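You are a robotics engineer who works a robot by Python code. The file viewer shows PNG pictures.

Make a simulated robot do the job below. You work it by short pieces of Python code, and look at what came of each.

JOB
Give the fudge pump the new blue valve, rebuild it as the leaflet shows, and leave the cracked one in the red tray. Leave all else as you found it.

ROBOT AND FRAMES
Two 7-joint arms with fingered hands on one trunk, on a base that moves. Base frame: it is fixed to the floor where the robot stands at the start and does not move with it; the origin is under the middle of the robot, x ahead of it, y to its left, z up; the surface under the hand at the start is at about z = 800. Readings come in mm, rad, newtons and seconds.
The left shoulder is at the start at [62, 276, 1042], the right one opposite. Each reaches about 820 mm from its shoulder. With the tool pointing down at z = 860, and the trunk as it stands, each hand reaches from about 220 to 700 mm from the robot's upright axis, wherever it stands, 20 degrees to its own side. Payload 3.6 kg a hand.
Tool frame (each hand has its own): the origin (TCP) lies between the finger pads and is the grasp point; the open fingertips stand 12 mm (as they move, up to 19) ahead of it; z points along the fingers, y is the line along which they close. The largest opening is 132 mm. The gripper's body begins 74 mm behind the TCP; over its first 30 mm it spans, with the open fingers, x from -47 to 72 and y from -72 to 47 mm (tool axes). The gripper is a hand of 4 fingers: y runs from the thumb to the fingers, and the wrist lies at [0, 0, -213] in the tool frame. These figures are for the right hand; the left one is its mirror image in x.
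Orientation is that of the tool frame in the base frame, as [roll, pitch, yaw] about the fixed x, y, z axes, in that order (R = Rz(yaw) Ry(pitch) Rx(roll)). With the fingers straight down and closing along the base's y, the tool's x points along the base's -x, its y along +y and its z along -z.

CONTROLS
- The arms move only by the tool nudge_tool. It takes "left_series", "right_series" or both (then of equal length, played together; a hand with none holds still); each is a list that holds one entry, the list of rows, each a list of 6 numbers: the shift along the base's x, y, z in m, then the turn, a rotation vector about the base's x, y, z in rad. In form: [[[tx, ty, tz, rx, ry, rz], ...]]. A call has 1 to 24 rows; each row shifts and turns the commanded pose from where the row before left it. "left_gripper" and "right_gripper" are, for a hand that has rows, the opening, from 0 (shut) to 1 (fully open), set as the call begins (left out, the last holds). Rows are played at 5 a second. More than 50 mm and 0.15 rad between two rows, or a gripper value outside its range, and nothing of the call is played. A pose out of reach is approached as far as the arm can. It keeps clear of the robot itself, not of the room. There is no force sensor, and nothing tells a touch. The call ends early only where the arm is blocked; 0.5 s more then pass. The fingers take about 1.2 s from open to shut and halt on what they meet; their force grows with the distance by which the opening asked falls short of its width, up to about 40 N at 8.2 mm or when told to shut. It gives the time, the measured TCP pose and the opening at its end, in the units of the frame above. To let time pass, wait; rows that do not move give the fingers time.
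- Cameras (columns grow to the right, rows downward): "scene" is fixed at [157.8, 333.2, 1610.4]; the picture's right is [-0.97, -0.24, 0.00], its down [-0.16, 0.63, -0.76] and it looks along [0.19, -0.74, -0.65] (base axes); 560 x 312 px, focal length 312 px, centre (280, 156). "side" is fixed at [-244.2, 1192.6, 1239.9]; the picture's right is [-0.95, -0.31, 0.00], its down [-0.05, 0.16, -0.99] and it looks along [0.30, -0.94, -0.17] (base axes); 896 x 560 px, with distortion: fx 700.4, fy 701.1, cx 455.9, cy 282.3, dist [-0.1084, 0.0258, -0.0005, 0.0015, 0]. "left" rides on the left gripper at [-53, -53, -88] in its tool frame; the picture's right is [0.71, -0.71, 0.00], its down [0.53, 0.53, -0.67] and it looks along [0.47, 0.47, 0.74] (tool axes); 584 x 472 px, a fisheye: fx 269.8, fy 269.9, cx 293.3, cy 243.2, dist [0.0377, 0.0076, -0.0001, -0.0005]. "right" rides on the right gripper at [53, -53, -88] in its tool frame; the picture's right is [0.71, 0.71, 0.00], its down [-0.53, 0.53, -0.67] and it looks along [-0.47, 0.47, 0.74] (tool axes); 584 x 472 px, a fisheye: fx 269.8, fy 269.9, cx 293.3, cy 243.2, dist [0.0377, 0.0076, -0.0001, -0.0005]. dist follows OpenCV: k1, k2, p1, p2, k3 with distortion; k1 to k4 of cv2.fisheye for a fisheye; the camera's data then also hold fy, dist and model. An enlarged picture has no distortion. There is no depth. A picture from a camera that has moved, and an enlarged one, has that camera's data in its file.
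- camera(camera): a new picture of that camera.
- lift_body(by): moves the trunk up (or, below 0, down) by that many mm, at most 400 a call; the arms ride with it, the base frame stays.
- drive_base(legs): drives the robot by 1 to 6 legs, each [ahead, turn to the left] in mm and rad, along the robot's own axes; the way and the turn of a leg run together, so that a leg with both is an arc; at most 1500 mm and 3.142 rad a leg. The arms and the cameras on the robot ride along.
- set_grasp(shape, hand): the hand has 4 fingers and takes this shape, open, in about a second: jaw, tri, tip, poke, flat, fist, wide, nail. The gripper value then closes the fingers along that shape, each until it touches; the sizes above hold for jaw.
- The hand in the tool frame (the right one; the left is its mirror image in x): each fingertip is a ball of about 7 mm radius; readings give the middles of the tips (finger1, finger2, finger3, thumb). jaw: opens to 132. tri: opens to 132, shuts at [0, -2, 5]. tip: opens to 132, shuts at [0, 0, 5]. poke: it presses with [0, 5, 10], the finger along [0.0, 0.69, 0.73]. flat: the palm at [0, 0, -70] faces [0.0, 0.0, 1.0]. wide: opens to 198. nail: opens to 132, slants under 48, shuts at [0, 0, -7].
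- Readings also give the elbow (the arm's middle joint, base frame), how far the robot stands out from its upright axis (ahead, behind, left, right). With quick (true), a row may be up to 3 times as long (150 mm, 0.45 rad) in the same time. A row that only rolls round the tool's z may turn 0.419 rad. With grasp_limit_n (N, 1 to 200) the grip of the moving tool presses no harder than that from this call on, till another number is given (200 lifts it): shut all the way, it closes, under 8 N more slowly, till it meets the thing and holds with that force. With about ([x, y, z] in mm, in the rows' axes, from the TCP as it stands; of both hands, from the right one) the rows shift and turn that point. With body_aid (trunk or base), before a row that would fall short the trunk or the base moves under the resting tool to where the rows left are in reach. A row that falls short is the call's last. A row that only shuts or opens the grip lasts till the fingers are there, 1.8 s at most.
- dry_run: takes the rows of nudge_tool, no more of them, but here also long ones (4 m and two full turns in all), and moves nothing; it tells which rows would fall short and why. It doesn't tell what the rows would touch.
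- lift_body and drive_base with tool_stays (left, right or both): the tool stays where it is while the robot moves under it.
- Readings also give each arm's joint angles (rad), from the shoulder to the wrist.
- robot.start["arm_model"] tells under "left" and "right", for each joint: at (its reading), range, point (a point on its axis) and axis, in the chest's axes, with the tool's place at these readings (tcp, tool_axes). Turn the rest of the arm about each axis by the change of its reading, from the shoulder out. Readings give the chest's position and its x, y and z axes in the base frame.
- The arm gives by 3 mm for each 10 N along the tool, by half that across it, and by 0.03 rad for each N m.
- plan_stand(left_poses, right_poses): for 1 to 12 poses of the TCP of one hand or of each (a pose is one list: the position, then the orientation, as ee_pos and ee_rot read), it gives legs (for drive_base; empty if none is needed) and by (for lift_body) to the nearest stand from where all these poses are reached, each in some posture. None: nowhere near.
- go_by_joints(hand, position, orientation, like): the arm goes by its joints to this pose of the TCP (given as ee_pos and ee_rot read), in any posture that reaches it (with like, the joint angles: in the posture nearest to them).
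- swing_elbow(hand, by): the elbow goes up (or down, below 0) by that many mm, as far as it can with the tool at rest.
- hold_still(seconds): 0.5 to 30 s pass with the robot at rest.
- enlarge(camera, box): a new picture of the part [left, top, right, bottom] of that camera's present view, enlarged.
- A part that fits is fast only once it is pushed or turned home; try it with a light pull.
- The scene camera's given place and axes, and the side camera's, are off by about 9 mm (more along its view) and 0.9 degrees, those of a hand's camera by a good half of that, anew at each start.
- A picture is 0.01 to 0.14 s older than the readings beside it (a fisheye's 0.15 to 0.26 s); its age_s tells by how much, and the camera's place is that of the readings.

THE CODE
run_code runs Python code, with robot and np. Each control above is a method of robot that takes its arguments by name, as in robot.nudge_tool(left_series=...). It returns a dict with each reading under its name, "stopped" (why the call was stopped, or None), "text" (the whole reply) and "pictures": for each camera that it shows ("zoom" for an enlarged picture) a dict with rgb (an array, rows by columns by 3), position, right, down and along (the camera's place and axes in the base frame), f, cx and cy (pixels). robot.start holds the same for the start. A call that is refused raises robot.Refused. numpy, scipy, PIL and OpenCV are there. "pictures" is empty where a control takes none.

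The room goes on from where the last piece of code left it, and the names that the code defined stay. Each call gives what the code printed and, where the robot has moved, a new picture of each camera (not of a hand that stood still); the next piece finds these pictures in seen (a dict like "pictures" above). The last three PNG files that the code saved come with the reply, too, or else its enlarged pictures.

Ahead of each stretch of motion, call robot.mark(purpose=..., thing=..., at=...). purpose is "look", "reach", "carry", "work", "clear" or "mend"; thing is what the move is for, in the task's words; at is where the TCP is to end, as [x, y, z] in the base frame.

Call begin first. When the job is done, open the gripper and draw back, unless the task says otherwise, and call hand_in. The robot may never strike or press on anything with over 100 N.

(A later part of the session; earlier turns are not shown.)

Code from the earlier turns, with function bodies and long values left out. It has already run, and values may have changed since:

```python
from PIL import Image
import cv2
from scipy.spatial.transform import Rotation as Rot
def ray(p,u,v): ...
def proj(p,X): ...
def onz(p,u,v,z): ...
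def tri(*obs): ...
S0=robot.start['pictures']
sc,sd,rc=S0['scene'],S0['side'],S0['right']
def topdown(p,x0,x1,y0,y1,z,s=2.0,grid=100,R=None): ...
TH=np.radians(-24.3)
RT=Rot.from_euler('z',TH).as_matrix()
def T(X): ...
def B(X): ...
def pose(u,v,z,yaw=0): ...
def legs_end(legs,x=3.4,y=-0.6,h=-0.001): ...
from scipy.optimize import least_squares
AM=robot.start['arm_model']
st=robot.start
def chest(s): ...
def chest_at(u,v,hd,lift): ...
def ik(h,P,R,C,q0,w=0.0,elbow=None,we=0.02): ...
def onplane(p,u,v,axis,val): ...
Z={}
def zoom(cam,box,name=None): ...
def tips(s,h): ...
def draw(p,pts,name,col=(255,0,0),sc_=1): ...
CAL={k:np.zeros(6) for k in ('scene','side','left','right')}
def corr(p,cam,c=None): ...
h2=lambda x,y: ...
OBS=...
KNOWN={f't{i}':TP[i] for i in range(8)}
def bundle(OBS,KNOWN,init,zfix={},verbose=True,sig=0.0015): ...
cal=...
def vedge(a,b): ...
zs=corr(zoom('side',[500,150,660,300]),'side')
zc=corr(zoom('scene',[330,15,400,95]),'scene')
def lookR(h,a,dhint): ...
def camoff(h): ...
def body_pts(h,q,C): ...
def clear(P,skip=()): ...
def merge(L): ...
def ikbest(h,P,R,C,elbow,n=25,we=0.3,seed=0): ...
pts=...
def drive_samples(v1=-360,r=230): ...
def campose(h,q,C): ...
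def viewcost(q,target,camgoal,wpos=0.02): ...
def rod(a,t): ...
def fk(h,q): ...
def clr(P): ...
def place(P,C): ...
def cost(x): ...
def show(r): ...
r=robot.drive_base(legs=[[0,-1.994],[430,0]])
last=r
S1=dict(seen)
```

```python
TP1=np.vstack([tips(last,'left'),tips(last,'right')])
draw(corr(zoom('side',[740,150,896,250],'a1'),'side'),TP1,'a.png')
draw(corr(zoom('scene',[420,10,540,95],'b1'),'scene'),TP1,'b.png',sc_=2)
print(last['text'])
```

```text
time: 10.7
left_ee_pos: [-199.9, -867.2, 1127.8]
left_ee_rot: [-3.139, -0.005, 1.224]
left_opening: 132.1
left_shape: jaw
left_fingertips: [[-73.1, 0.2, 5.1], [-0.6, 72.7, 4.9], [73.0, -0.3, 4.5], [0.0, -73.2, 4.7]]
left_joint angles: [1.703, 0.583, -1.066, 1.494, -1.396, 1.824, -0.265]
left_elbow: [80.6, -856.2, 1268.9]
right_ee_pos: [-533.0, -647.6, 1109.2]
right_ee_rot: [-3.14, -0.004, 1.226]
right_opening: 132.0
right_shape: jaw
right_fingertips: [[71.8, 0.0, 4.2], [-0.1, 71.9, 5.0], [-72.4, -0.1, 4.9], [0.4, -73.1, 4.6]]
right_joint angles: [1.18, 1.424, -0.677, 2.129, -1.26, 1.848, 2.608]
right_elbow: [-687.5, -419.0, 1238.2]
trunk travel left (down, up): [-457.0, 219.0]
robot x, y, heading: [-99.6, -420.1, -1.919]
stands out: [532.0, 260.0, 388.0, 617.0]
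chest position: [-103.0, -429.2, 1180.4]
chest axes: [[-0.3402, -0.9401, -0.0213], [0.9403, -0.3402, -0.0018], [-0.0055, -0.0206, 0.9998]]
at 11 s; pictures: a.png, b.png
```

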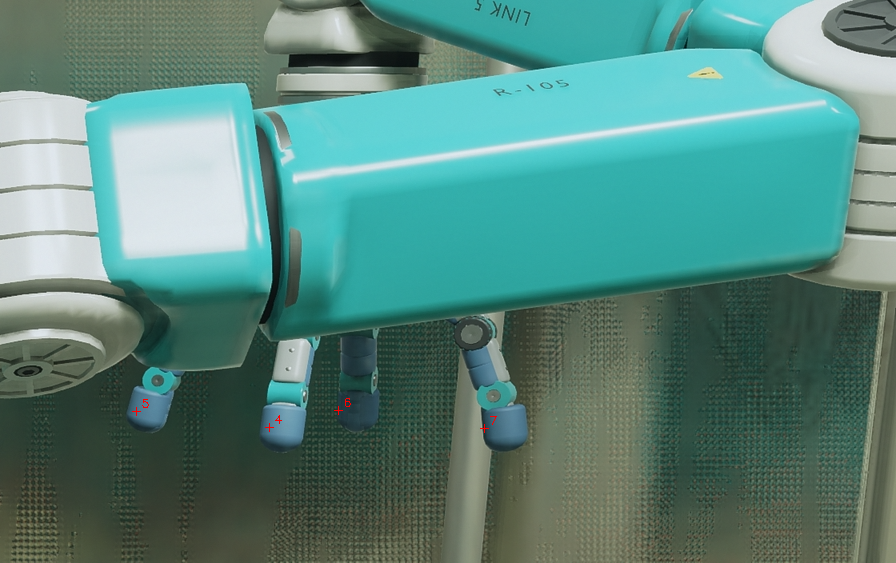

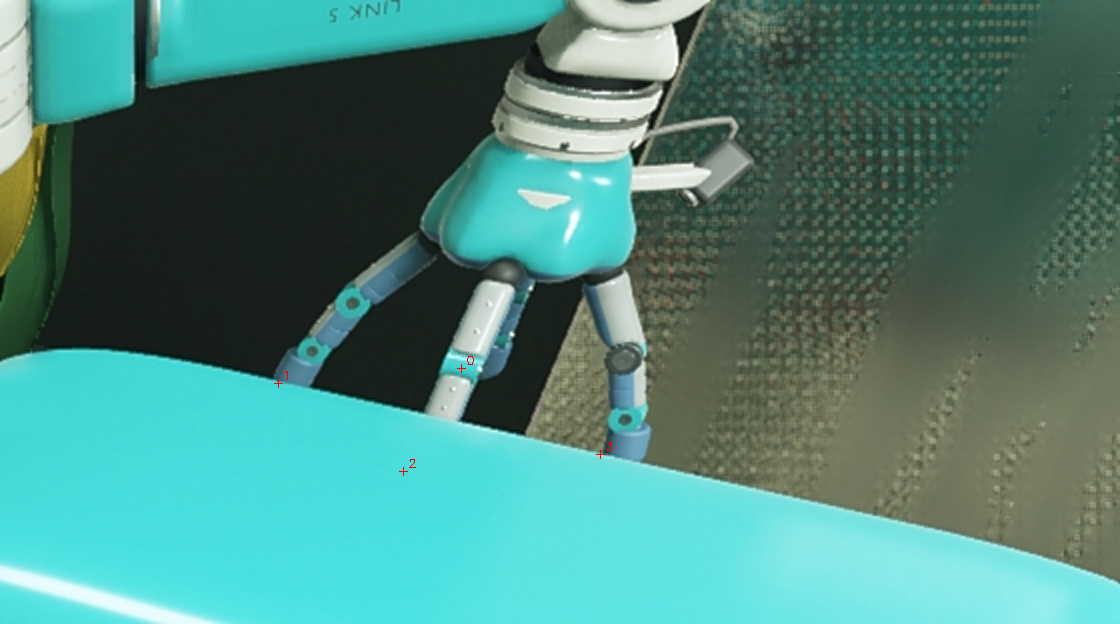

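```python
WS={0:np.zeros(3),1:np.array([0.,0,0])}   # stand -> (dx,dy,dyaw): true = Rz*odo + d
def Wm(w): return Rot.from_euler('z',w[2]).as_matrix(),np.array([w[0],w[1],0])
def wcam(p,w):
    R,t=Wm(w); q=dict(p); q['position']=R@p['position']+t
    for k in ('right','down','along'): q[k]=R@p[k]
    return q
def bundle2(OBS,KNOWN,init,zfix={},free=(),verbose=True,sig=0.0015):
    # OBS: (cam,pic,name,uv,stand[,sigma]); KNOWN: name->(xyz,stand)
    cams=list(CAL); names=list(init); nw=3*len(free)
    def unpack(x):
        cs={c:x[6*i:6*i+6] for i,c in enumerate(cams)}; ws=dict(WS); ws.update({k:x[24+3*i:27+3*i] for i,k in enumerate(free)})
        pts={n:x[24+nw+3*i:27+nw+3*i] for i,n in enumerate(names)}
        return cs,ws,pts
    def f(x):
        cs,ws,pts=unpack(x); r=[]
        for n,(X,k) in KNOWN.items():
            R,t=Wm(ws[k]); pts[n]=R@X+t
        cache={}
        for o in OBS:
            cam,p,n,uv,k=o[:5]; s=o[5] if len(o)>5 else sig
            if id(p) not in cache:
                q=corr(p,cam,cs[cam]); cache[id(p)]=wcam(q,ws[k]) if cam in('left','right') else q
            r+=list((proj(cache[id(p)],pts[n])-uv)/p['f']/s)
        for c in cams:
            k=1 if c in('scene','side') else 0.55
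            r+=list(cs[c][:3]/(0.01*k))+list(cs[c][3:]/(np.array([5,5,9])*k))
        for n,z in zfix.items(): r.append((pts[n][2]-z)/2)
        return np.array(r)
    x0=np.concatenate([CAL[c] for c in cams]+[WS[k] for k in free]+[init[n] for n in names])
    s=least_squares(f,x0,x_scale='jac')
    if verbose:
        for i,o in enumerate(OBS): print(o[0],o[2],s.fun[2*i:2*i+2].round(1),end='; ')
        print()
    return unpack(s.x)
OB=[o+(0,) for o in OBS]
KN={n:(X,0) for n,X in KNOWN.items()}; KN.update({f's1t{i}':(TP1[i],1) for i in range(8)})
zs0=zoom('side',[500,150,660,300]); 
zsc=dict(sc); zsd=dict(sd)
OB+=[('side',Z['a1'],'s1t4',(283,430),1),('side',Z['a1'],'s1t5',(148,412),1),('side',Z['a1'],'s1t6',(358,411),1),('side',Z['a1'],'s1t7',(504,429),1),
 ('scene',Z['b1'],'s1t0',h2(490,360),1),('scene',Z['b1'],'s1t3',h2(628,445),1),
 ('left',Z['leaf0'],'lBL',(461,238),1,0.003),('left',Z['leaf0'],'lTL',(226,512),1,0.003),('left',Z['leaf0'],'yB',(140,60),1,0.003)]
def unc(p,cam):  # undo a correction
    c=CAL[cam]; M2=np.stack([p['right'],p['down'],p['along']],1); M=M2@Rot.from_rotvec(c[:3]).as_matrix().T
    q=dict(p); q['position']=p['position']-M@c[3:]; q['right'],q['down'],q['along']=M.T; return q
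zs_r,zc_r=unc(zs,'side'),unc(zc,'scene')
OB+=[('side',zs_r,'lTL',(236,244),0),('scene',zc_r,'lTL',(186,76),0),('scene',zc_r,'lBL',(262,296),0),('side',zs_r,'yB',(520,503),0),('scene',zc_r,'yB',(358,233),0)]
ps,pc=Z['pump_side0'],Z['pump_scene0']
OB+=[('side',ps,'bFL',(408,499),0),('scene',pc,'bFL',(247,298),0),('side',ps,'bBL',(198,455),0),('scene',pc,'bBL',(122,238),0),('side',ps,'bFR',(753,420),0),('scene',pc,'bFR',(415,167),0),
 ('side',ps,'nutL',(333,180),0),('scene',pc,'nutL',(184,113),0),('side',ps,'nutR',(570,143),0),('scene',pc,'nutR',(310,33),0),('side',ps,'knob',(420,63),0),('scene',pc,'knob',(225,34),0)]
INIT=dict(pts); INIT.update(lBL=B([625,-1060,797]),lTL=B([776,-1051,1061]),yB=B([605,-1315,797]),bFL=B([700,-210,810]),bBL=B([830,-210,810]),bFR=B([700,-420,810]),nutL=B([770,-250,930]),nutR=B([770,-380,930]),knob=B([770,-300,980]))
ZF=dict(mNR=800,mFL=800,mNL=800)
cal,ws,pts2=bundle2(OB,KN,INIT,ZF,free=(1,))
CAL.update(cal); WS.update(ws); INIT.update(pts2); print(cal,ws)
for n,v in pts2.items(): print(n,T(v).round(1))
def true_robot(r,k):
    R,t=Wm(WS[k]); x,y,h=r['robot x, y, heading']; return T(R@np.array([x,y,0])+t)[:2],np.degrees(h+WS[k][2]-TH)
print(true_robot(last,1))
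Image.fromarray(topdown(wcam(corr(S1['left'],'left'),WS[1]),-400,900,-1400,0,797,1.6,R=RT)).save('tdl8.png')
Image.fromarray(topdown(wcam(corr(S1['right'],'right'),WS[1]),-400,900,-1400,0,100,1.6,R=RT)).save('tdr.png')
Image.fromarray(topdown(corr(S1['scene'],'scene'),0,900,-1200,200,797,1.5,R=RT)).save('tds.png')
```

```text
Traceback (most recent call last):
  File "code20", line 51, in <module>
    INIT=dict(pts); INIT.update(lBL=B([625,-1060,797]),lTL=B([776,-1051,1061]),yB=B([605,-1315,797]),bFL=B([700,-210,810]),bBL=B([830,-210,810]),bFR=B([700,-420,810]),nutL=B([770,-250,930]),nutR=B([770,-380,930]),knob=B([770,-300,980]))
ValueError: dictionary update sequence element #0 has length 3; 2 is required
at 11 s; pictures: 042_zoom.png
```

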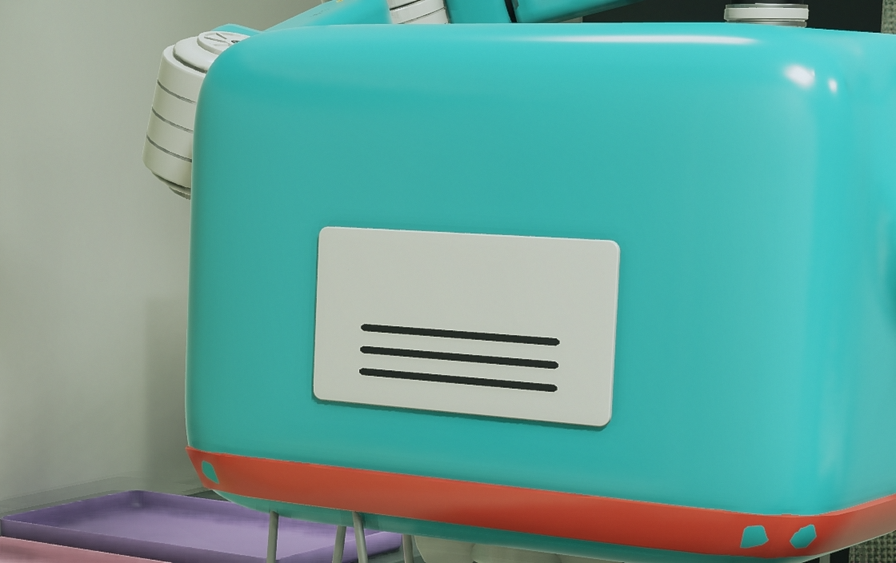

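```python
INIT=dict(mNR=B([304,-144,802]),mFL=B([709,350,800]),mNL=B([305,354,801]),vt=B([627,51,830]))
INIT.update(lBL=B([625,-1060,797]),lTL=B([776,-1051,1061]),yB=B([605,-1315,797]),bFL=B([700,-210,810]),bBL=B([830,-210,810]),bFR=B([700,-420,810]),nutL=B([770,-250,930]),nutR=B([770,-380,930]),knob=B([770,-300,980]))
ZF=dict(mNR=800,mFL=800,mNL=800)
cal,ws,pts2=bundle2(OB,KN,INIT,ZF,free=(1,))
CAL.update(cal); WS.update(ws); INIT.update(pts2); print(cal,ws)
for n,v in pts2.items(): print(n,T(v).round(1))
def true_robot(r,k):
    R,t=Wm(WS[k]); x,y,h=r['robot x, y, heading']; return T(R@np.array([x,y,0])+t)[:2],np.degrees(h+WS[k][2]-TH)
print(true_robot(last,1))
Image.fromarray(topdown(wcam(corr(S1['left'],'left'),WS[1]),-400,900,-1400,0,797,1.6,R=RT)).save('tdl8.png')
Image.fromarray(topdown(wcam(corr(S1['right'],'right'),WS[1]),-400,900,-1400,0,100,1.6,R=RT)).save('tdr.png')
Image.fromarray(topdown(corr(S1['scene'],'scene'),0,900,-1200,200,797,1.5,R=RT)).save('tds.png')
```

```text
scene t4 [-1.8 -0.3]; scene t5 [ 0.3 -0.8]; scene t6 [1.2 0.2]; scene mNR [0.1 1. ]; scene t2 [ 0.1 -0.5]; scene t3 [-0.1  0.8]; scene vt [ 0.2 -0.4]; scene mFL [ 0.3 -0.1]; side t0 [ 0.1 -0.6]; side t1 [ 0.  -0.7]; side vt [-0.3  0.5]; side mFL [-0.5  0.7]; side mNL [0.1 0.4]; right vt [0.1 0. ]; right mNR [-0.2 -0.1]; left mNL [-0.  -0.1]; side s1t4 [-2.  -0.2]; side s1t5 [0.8 0.1]; side s1t6 [1.1 0.4]; side s1t7 [-0.9  0.3]; scene s1t0 [2.7 0. ]; scene s1t3 [-0.7  0.2]; left lBL [ 0.6 -0.8]; left lTL [-0.4  1. ]; left yB [ 0.4 -0.9]; side lTL [1.  1.1]; scene lTL [-0.4  2. ]; scene lBL [-0.6 -1.6]; side yB [ 0.2 -2.2]; scene yB [-1.4 -0.5]; side bFL [ 0.3 -0. ]; scene bFL [-0.2  0. ]; side bBL [-0.7 -0. ]; scene bBL [ 0.4 -0. ]; side bFR [ 0.4 -0. ]; scene bFR [-0.2  0. ]; side nutL [0.2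 0. ]; scene nutL [-0.1  0. ]; side nutR [ 0.6 -0. ]; scene nutR [-0.4  0.1]; side knob [ 0.2 -0. ]; scene knob [-0.1  0. ]; 
{'scene': array([ 0.003, -0.014, -0.004, -0.776,  0.96 ,  8.304]), 'side': array([ 0.003,  0.009, -0.006, -1.218,  1.693,  7.905]), 'left': array([  0.001,  -0.001,   0.011,   3.146,  -3.992, -10.473]), 'right': array([ 0.001, -0.002, -0.005, -3.173, -2.554,  3.308])} {0: array([0., 0., 0.]), 1: array([ 43.79 , -34.134,  -0.068])}
mNR [ 304.6 -143.9  803.2]
mFL [708.3 350.3 801.3]
mNL [310.  350.8 801.2]
vt [627.1  51.5 831.3]
lBL [  624.7 -1053.3   804. ]
lTL [  775.9 -1050.1  1058.5]
yB [  600.9 -1294.6   810. ]
bFL [ 686.3 -214.1  811.6]
bBL [ 811.1 -202.6  812.5]
bFR [ 691.9 -416.4  812.1]
nutL [ 766.4 -244.   929.5]
nutR [ 767.9 -381.   930.1]
knob [ 766.7 -292.7  973.9]
(array([ 106.883, -441.579]), np.float64(-89.5714471085704))
at 11 s; pictures: tdl8.png, tdr.png, tds.png
```

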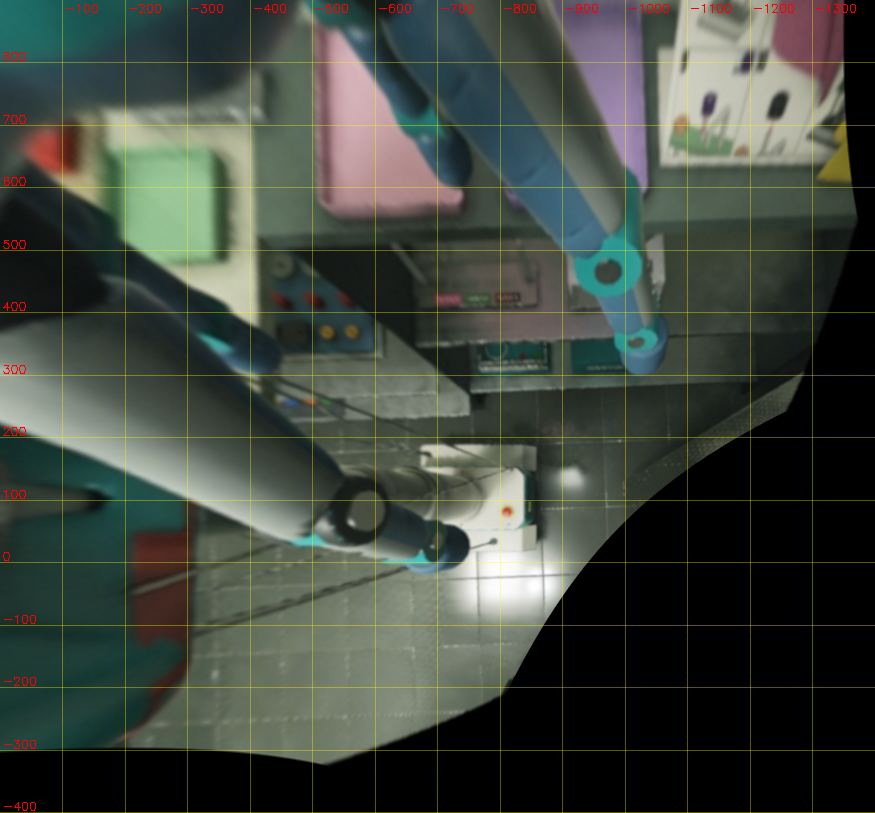

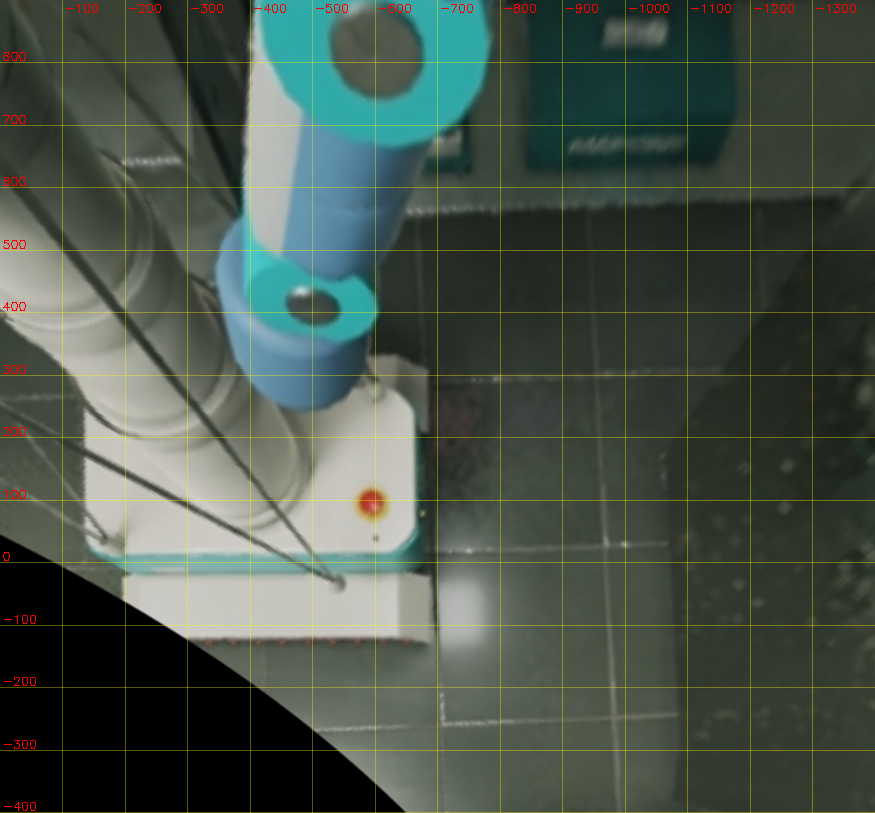

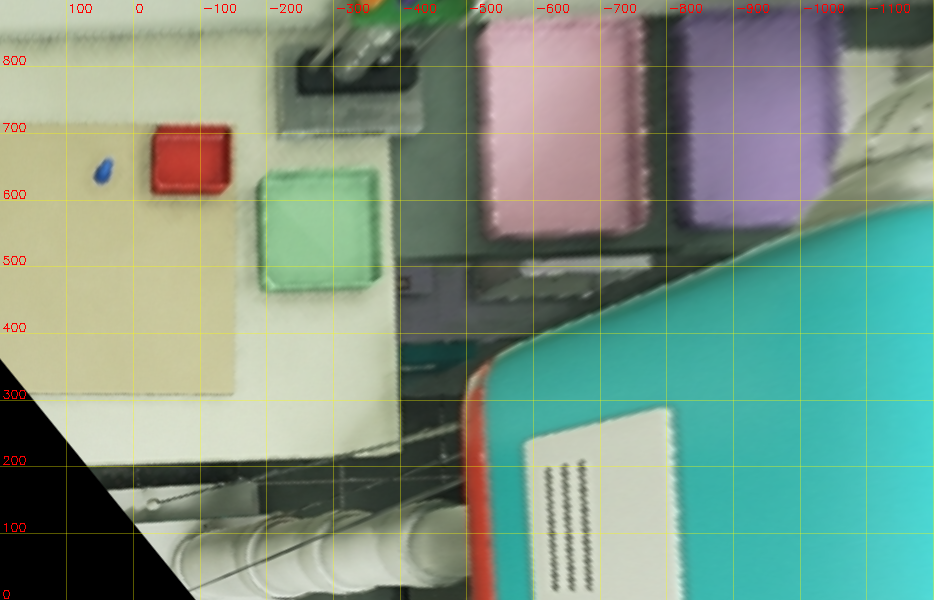

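```python
for s,S in ((st,S0),(last,S1)):
    for h in ('left','right'):
        R=Rot.from_euler('xyz',s[h+'_ee_rot']).as_matrix(); p=S[h]
        print(h,R.T@(p['position']-s[h+'_ee_pos']),R.T@p['along'],R.T@p['right'])
STAND=1
def o2t(p=None,R=None,k=None):
    Rw,t=Wm(WS[STAND if k is None else k]); M=RT.T@Rw
    return (None if p is None else M@np.array(p,float)+RT.T@t),(None if R is None else M@R)
def t2o(p=None,R=None):
    Rw,t=Wm(WS[STAND]); M=Rw.T@RT
    return (None if p is None else M@np.array(p,float)-Rw.T@t),(None if R is None else M@R)
def meas(h,r=None):
    r=r or last
    return o2t(r[h+'_ee_pos'],Rot.from_euler('xyz',r[h+'_ee_rot']).as_matrix())
def chestT(r=None):
    r=r or last; return o2t(*chest(r))
def show(r):
    for h in ('left','right'):
        p,R=meas(h,r); print(h,'TCP',p.round(1),'z',R[:,2],'open',r[h+'_opening'],'q',r[h+'_joint angles'],'elbow',o2t(r[h+'_elbow'])[0].round())
    print('robot',true_robot(r,STAND),'chest z',r['chest position'][2],'t',r['time'],'stopped',r['stopped'])
def path(p0,R0,wps,step=45,rstep=0.135,blend=40,ease=True):
    """poses (table frame) along waypoints, corners rounded"""
    P=[np.array(p0,float)]+[np.array(w[0],float) for w in wps]; Rs=[R0]
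    for w in wps: Rs.append(w[1] if len(w)>1 and w[1] is not None else Rs[-1])
    X=[];Q=[]
    for i in range(len(P)-1):
        rv=Rot.from_matrix(Rs[i+1]@Rs[i].T).as_rotvec()
        if len(wps[i])>2: rv=np.array(wps[i][2],float)
        L=max(np.linalg.norm(P[i+1]-P[i]),np.linalg.norm(rv)*step/rstep,1e-6); n=max(int(L),1)
        for t in np.arange(n)/n: X.append(P[i]+t*(P[i+1]-P[i])); Q.append((Rot.from_rotvec(rv*t)*Rot.from_matrix(Rs[i])).as_matrix())
    X.append(P[-1]); Q.append(Rs[-1]); X=np.array(X); Q=np.array(Q)
    if blend and len(P)>2:
        k=int(blend/2); N=len(X); Xs=X.copy()
        for i in range(N):
            m=min(k,i,N-1-i); Xs[i]=X[i-m:i+m+1].mean(0)
        X=Xs
    N=len(X)-1; n=max(1,int(np.ceil(N/step)))
    if ease and n>=3: w=np.r_[0.55,np.ones(n-1),0.55]
    else: w=np.ones(n)
    s=np.cumsum(w)/w.sum()*N
    out=[]
    for x in s:
        i=min(int(x),N-1); f=x-i
        out.append((X[i]*(1-f)+X[i+1]*f, Q[int(round(x))]))
    return out
def rows_of(p0,R0,poses):
    M=t2o(None,np.eye(3))[1]; rows=[]
    for p,R in poses:
        rows.append([float(x) for x in np.r_[M@(p-p0)/1000,M@Rot.from_matrix(R@R0.T).as_rotvec()]]); p0,R0=p,R
    return rows
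def mark(purpose,thing,p): robot.mark(purpose=purpose,thing=thing,at=[round(float(x),1) for x in t2o(p)[0]])
def move(h,wps,purpose=None,thing=None,grip=None,dry=False,hold=0,start=None,quiet=False,kw={},**pk):
    global last
    p0,R0=start if start is not None else meas(h)
    poses=path(p0,R0,wps,**pk); rows=rows_of(p0,R0,poses)+[[0.]*6]*hold
    if dry:
        print(len(rows),'rows');print(robot.dry_run(**{h+'_series':[rows[:24]]})['text']); return poses
    if purpose: mark(purpose,thing,poses[-1][0])
    for i in range(0,len(rows),24):
        a={h+'_series':[rows[i:i+24]]}; a.update(kw)
        if grip is not None and i==0: a[h+'_gripper']=float(grip)
        last=robot.nudge_tool(**a)
        if last['stopped']: print('STOPPED',last['stopped']); break
    if not quiet:
        p,R=meas(h); print(h,'at',p.round(1),'err',(p-poses[-1][0]).round(1),'rot err',Rot.from_matrix(R@poses[-1][1].T).as_rotvec().round(3),'open',last[h+'_opening'],'q',last[h+'_joint angles'],'t',last['time'])
    return last
show(last)
C1=chestT(); ql=np.array(last['left_joint angles']); loL,hiL=np.array(AM['left']['range']).T
def vc(q):
    c,a,p,R=campose('left',q,C1); d=np.array([700,-1265,928.])-c; d/=np.linalg.norm(d)
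    return np.r_[8*(d-a),np.array([.02,.04,.02])*(c-np.array([380,-1240,1130.])),0.5*(q-ql),max(0,0.55-q[3])*20,np.maximum(0,70-clr(body_pts('left',q,C1)))*0.1]
s=least_squares(vc,ql,bounds=(loL+.15,hiL-.15)); c,a,pV,RV=campose('left',s.x,C1)
print(s.x,c,a,pV,RV[:,2],clr(body_pts('left',s.x,C1)).round())
move('left',[(pV,RV)],dry=True);
```

```text
left [-54.042 -51.12  -88.424] [0.473 0.472 0.744] [ 0.706 -0.708  0.001]
right [ 53.354 -52.066 -84.925] [-0.473  0.474  0.743] [ 0.708  0.706 -0.   ]
left [-52.35  -53.029 -87.826] [0.472 0.472 0.745] [ 0.707 -0.708  0.001]
right [ 54.434 -52.183 -85.4  ] [-0.472  0.472  0.745] [0.707 0.707 0.   ]
left TCP [ 168.6 -895.6 1127.8] z [-0.003  0.005 -1.   ] open 132.1 q [1.703, 0.583, -1.066, 1.494, -1.396, 1.824, -0.265] elbow [ 428. -788. 1269.]
right TCP [-220.2 -805.8 1109.2] z [-0.002  0.004 -1.   ] open 132.0 q [1.18, 1.424, -0.677, 2.129, -1.26, 1.848, 2.608] elbow [-445. -645. 1238.]
robot (array([ 106.883, -441.579]), np.float64(-89.5714471085704)) chest z 1180.4 t 10.7 stopped None
[ 1.592  0.49  -1.697  0.547 -2.334  0.921 -0.528] [  365.706 -1222.457  1142.207] [ 0.837 -0.112 -0.535] [  461.971 -1238.499  1080.265] [ 0.522 -0.744 -0.417] [136. 481. 320. 190. 310.  69. 285. 288. 320. 102.  97.]
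12 rows
every row is in reach
left fingertips at the last pose, as now bent (base frame): [[-65.0, -1327.0, 1142.0], [24.0, -1287.0, 1107.0], [-23.0, -1258.0, 1020.0], [-112.0, -1298.0, 1055.0]]
at 11 s; pictures: scene, side
```

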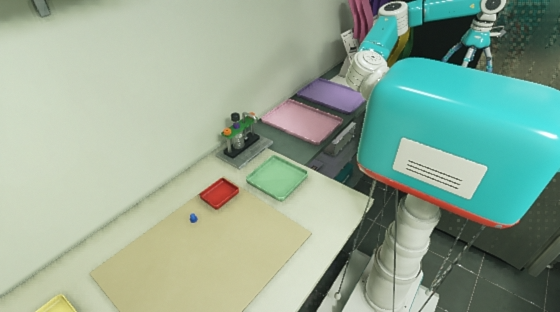

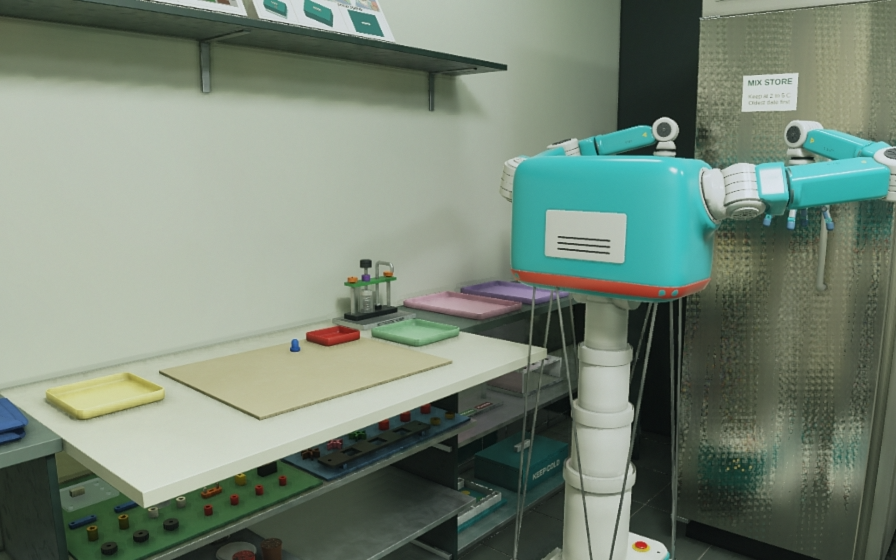

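```python
p0,R0=meas('left')
Rm=(Rot.from_rotvec(Rot.from_matrix(RV@R0.T).as_rotvec()*0.42)*Rot.from_matrix(R0)).as_matrix()
move('left',[([365,-1000,1115],Rm),(pV,RV)],'look','leaflet',blend=120); show(last)
```

```text
left at [  460.  -1236.5  1081. ] err [-2.   2.   0.7] rot err [-0.002 -0.001  0.002] open 132.1 q [1.548, 0.506, -1.532, 0.578, -2.473, 0.963, -0.553] t 14.3
left TCP [  460.  -1236.5  1081. ] z [ 0.524 -0.744 -0.415] open 132.1 q [1.548, 0.506, -1.532, 0.578, -2.473, 0.963, -0.553] elbow [ 421. -797. 1202.]
right TCP [-221.6 -803.5 1107.6] z [ 0.003  0.003 -1.   ] open 132.1 q [1.171, 1.428, -0.681, 2.131, -1.265, 1.841, 2.606] elbow [-444. -641. 1239.]
robot (array([ 104.453, -443.655]), np.float64(-89.5141513290573)) chest z 1183.1 t 14.3 stopped None
at 14 s; pictures: scene, left, side
```

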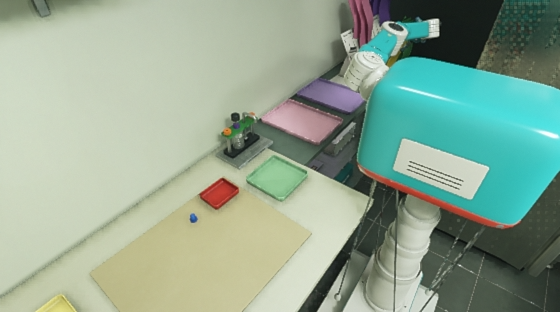

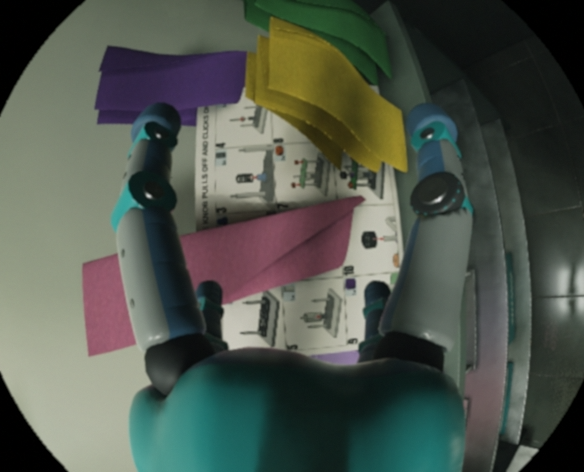

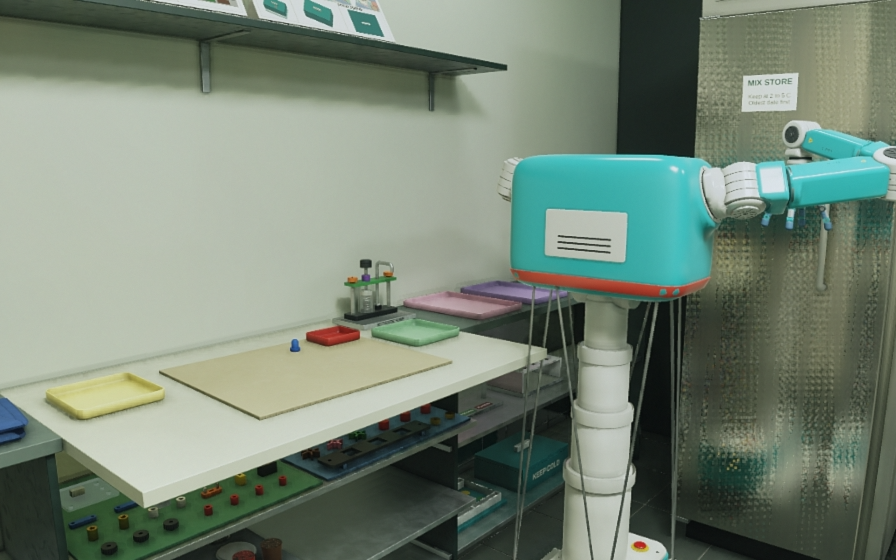

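```python
S2=dict(seen)
def camT(p,cam,k=None):
    q=corr(p,cam)
    if cam in('left','right'): q=wcam(q,WS[STAND if k is None else k])
    q=dict(q)
    for n in ('position','right','down','along'): q[n]=RT.T@q[n]
    return q
def warp_plane(ps,o,ex,ey,W,H,s):
    xs=np.arange(0,W,s); ys=np.arange(0,H,s); XX,YY=np.meshgrid(xs,ys)
    P=o+XX.reshape(-1,1)*ex+YY.reshape(-1,1)*ey; out=np.zeros(XX.shape+(3,),np.uint8)
    for p in ps:
        uv=proj(p,P); hh,ww=p['rgb'].shape[:2]
        ok=((uv[:,0]>1)&(uv[:,0]<ww-2)&(uv[:,1]>1)&(uv[:,1]<hh-2)&((P-p['position'])@p['along']>0)).reshape(XX.shape)
        im=cv2.remap(p['rgb'],uv[:,0].reshape(XX.shape).astype(np.float32),uv[:,1].reshape(XX.shape).astype(np.float32),cv2.INTER_CUBIC)
        out[ok]=im[ok]
    return out
def tiles(cam,x0,y0,x1,y1,size=96):
    nx=int(np.ceil((x1-x0)/(size-8))); ny=int(np.ceil((y1-y0)/(size-8))); L=[]
    for x in np.linspace(x0,x1-size,nx):
        for y in np.linspace(y0,y1-size,ny): L.append(camT(zoom(cam,[x,y,x+size,y+size]),cam))
    return L
LT1=tiles('left',185,70,410,365)
LO=np.array([783,-1035,1072.]); LX=np.array([0,-1.,0]); LY=np.array([-151,0,-258.]); LY/=np.linalg.norm(LY)
im=warp_plane(LT1,LO,LX,LY,460,330,0.25); Image.fromarray(im).save('leaf1.png')
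Image.fromarray(im[:,:900]).save('leaf1a.png'); Image.fromarray(im[:,850:]).save('leaf1b.png')
```

```text
at 14 s; pictures: leaf1.png, leaf1a.png, leaf1b.png
```

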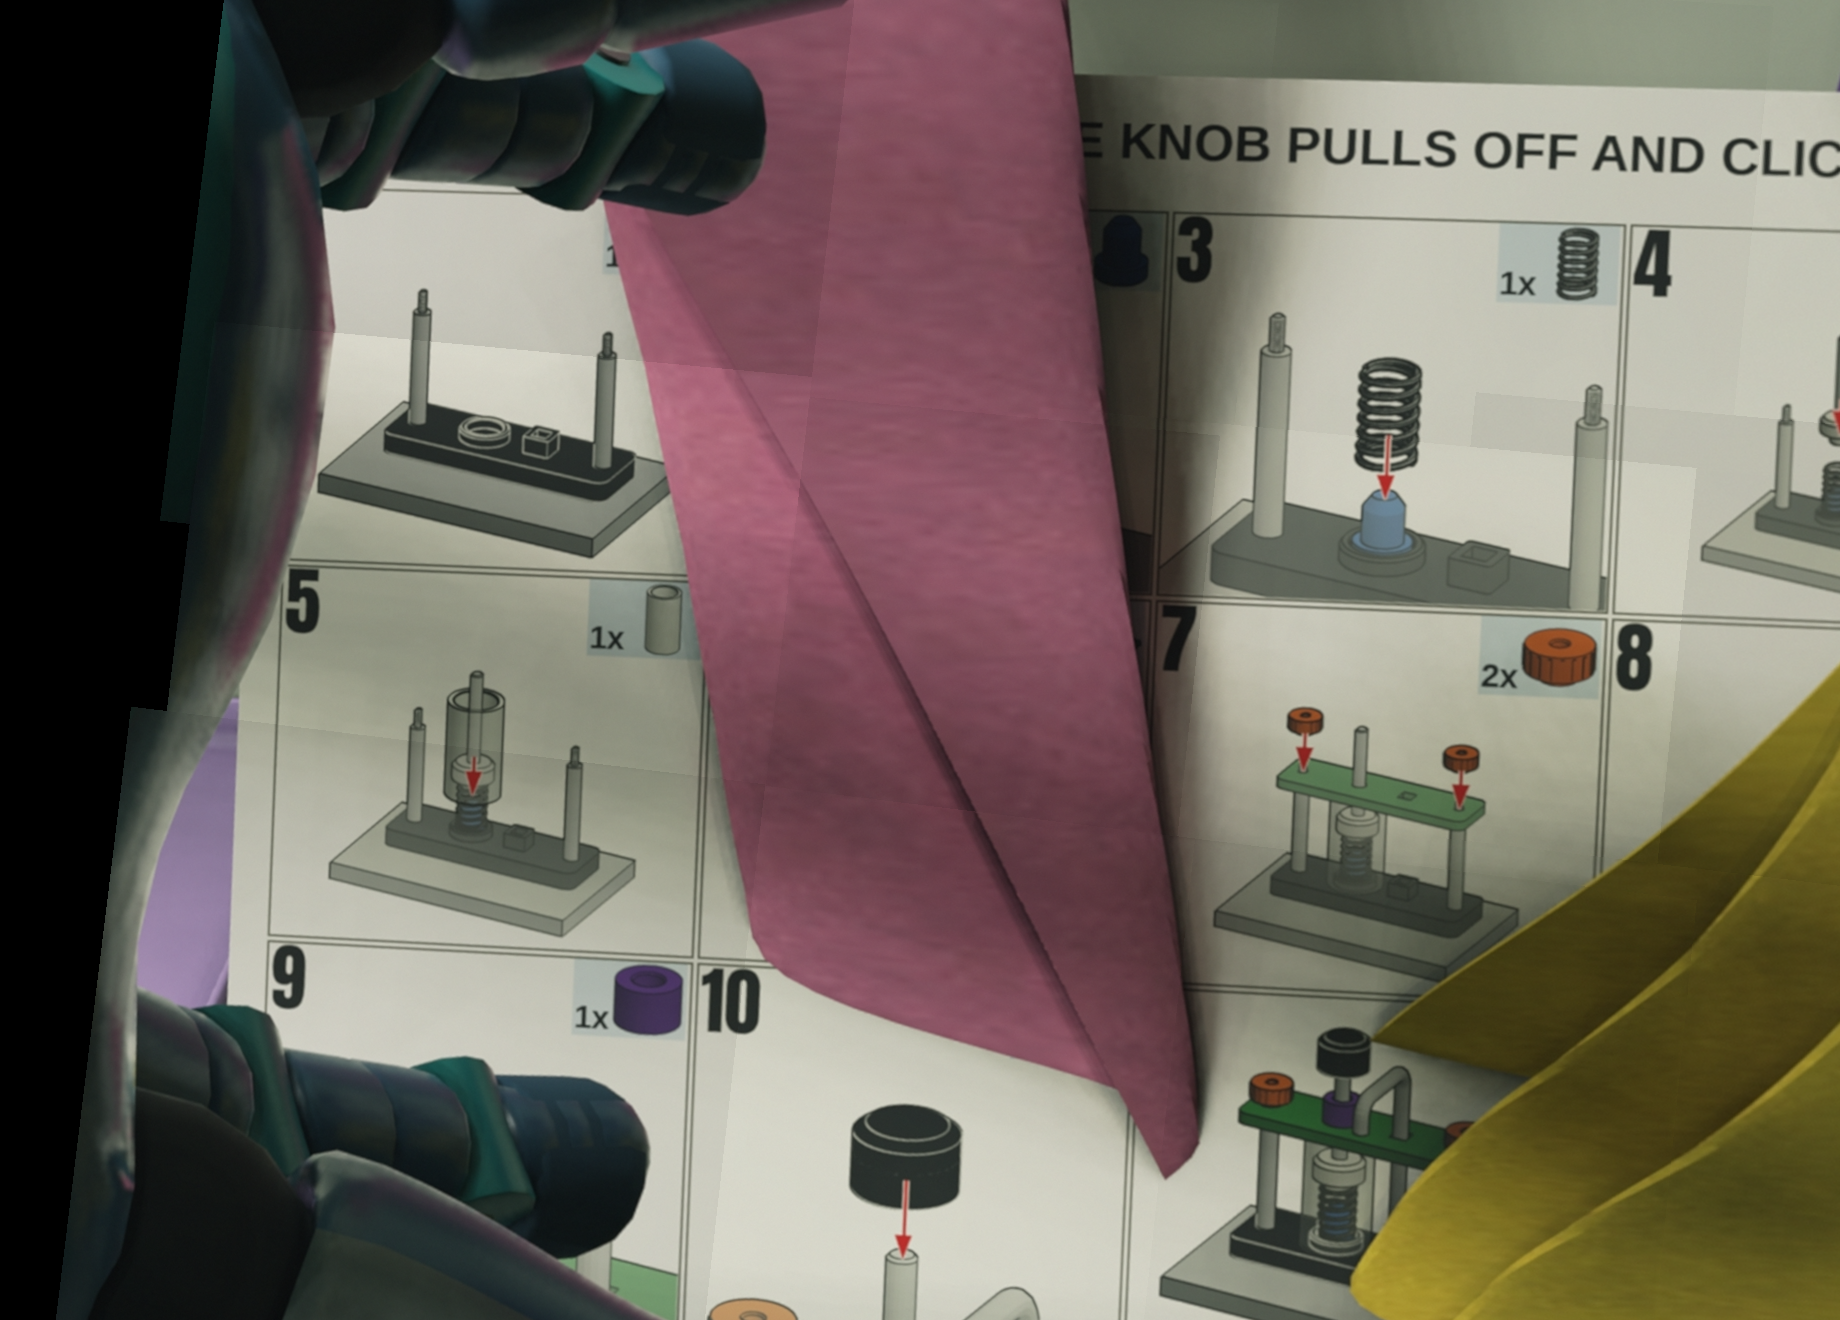

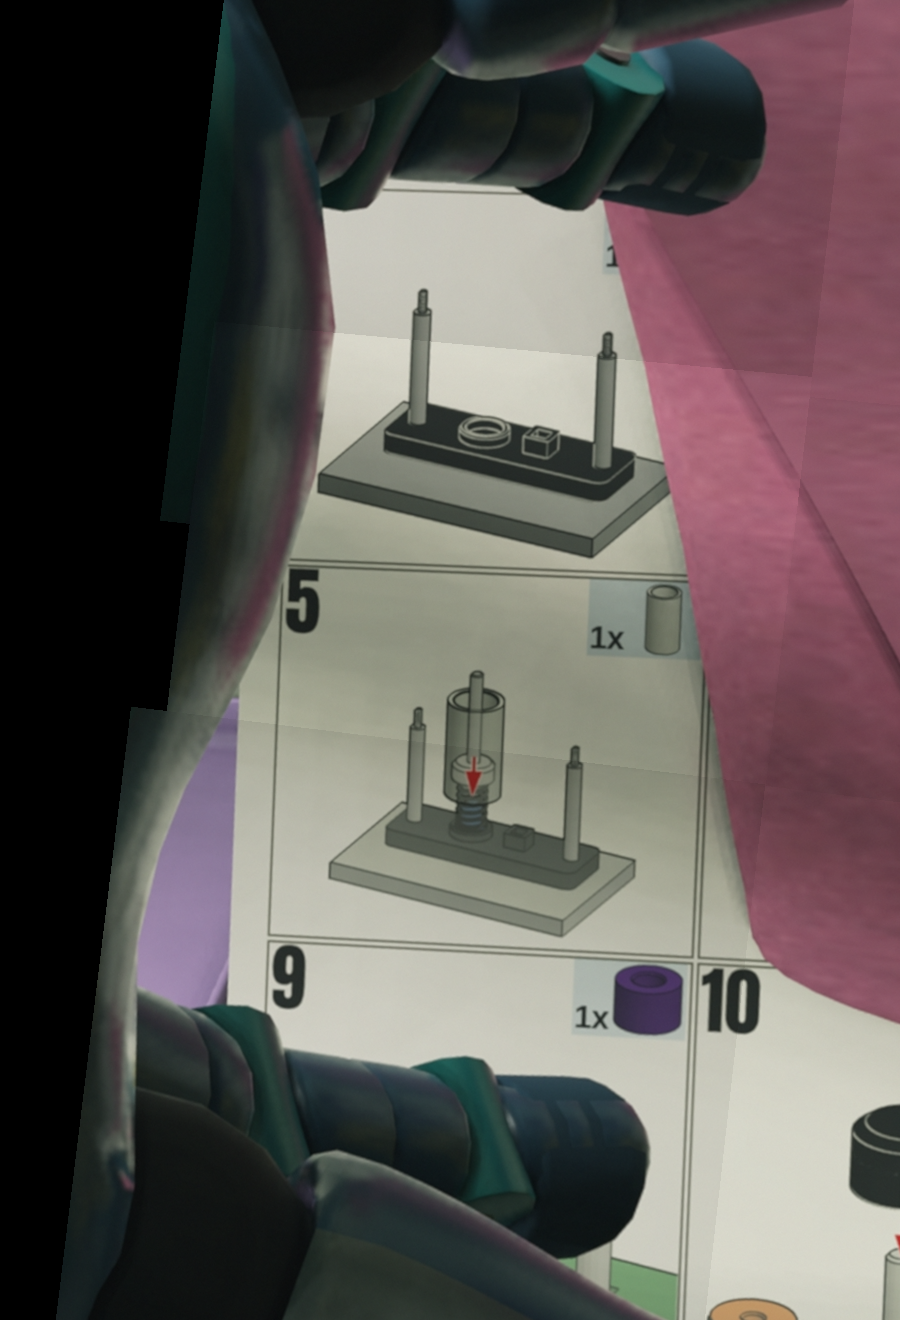

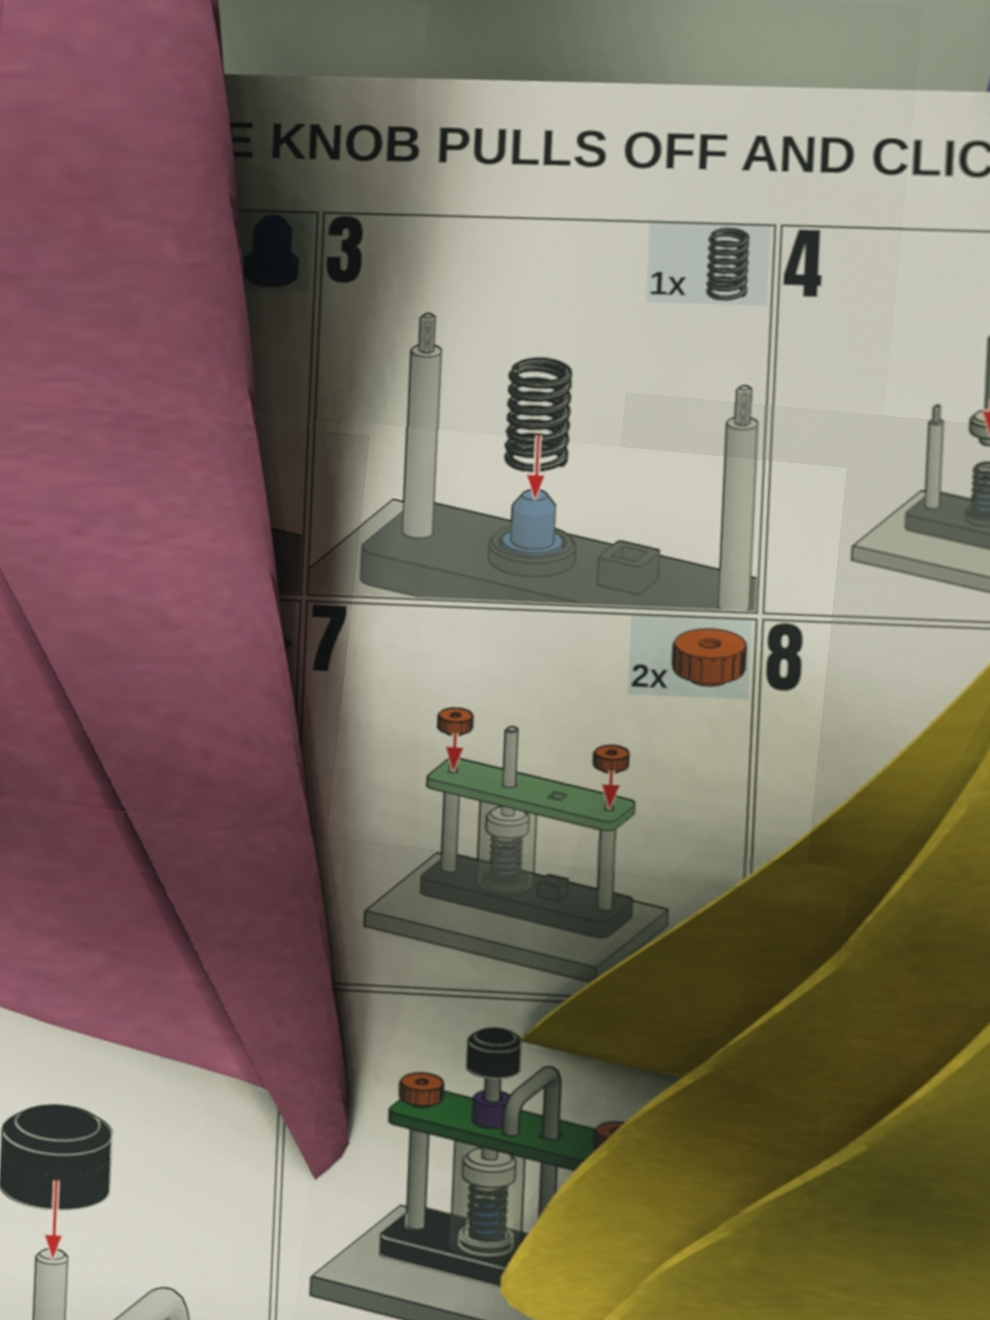

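```python
im=warp_plane(LT1,LO+LX*230,LX,LY,300,390,0.3); Image.fromarray(im).save('leaf1c.png')
im=warp_plane(LT1,LO+LX*50+LY*230,LX,LY,330,150,0.25); Image.fromarray(im).save('leaf1d.png')
a=zs['rgb'][215:340,225:500]; Image.fromarray(cv2.resize(a,None,fx=4,fy=4,interpolation=cv2.INTER_CUBIC)).save('title.png')
```

```text
at 14 s; pictures: leaf1c.png, leaf1d.png, title.png
```

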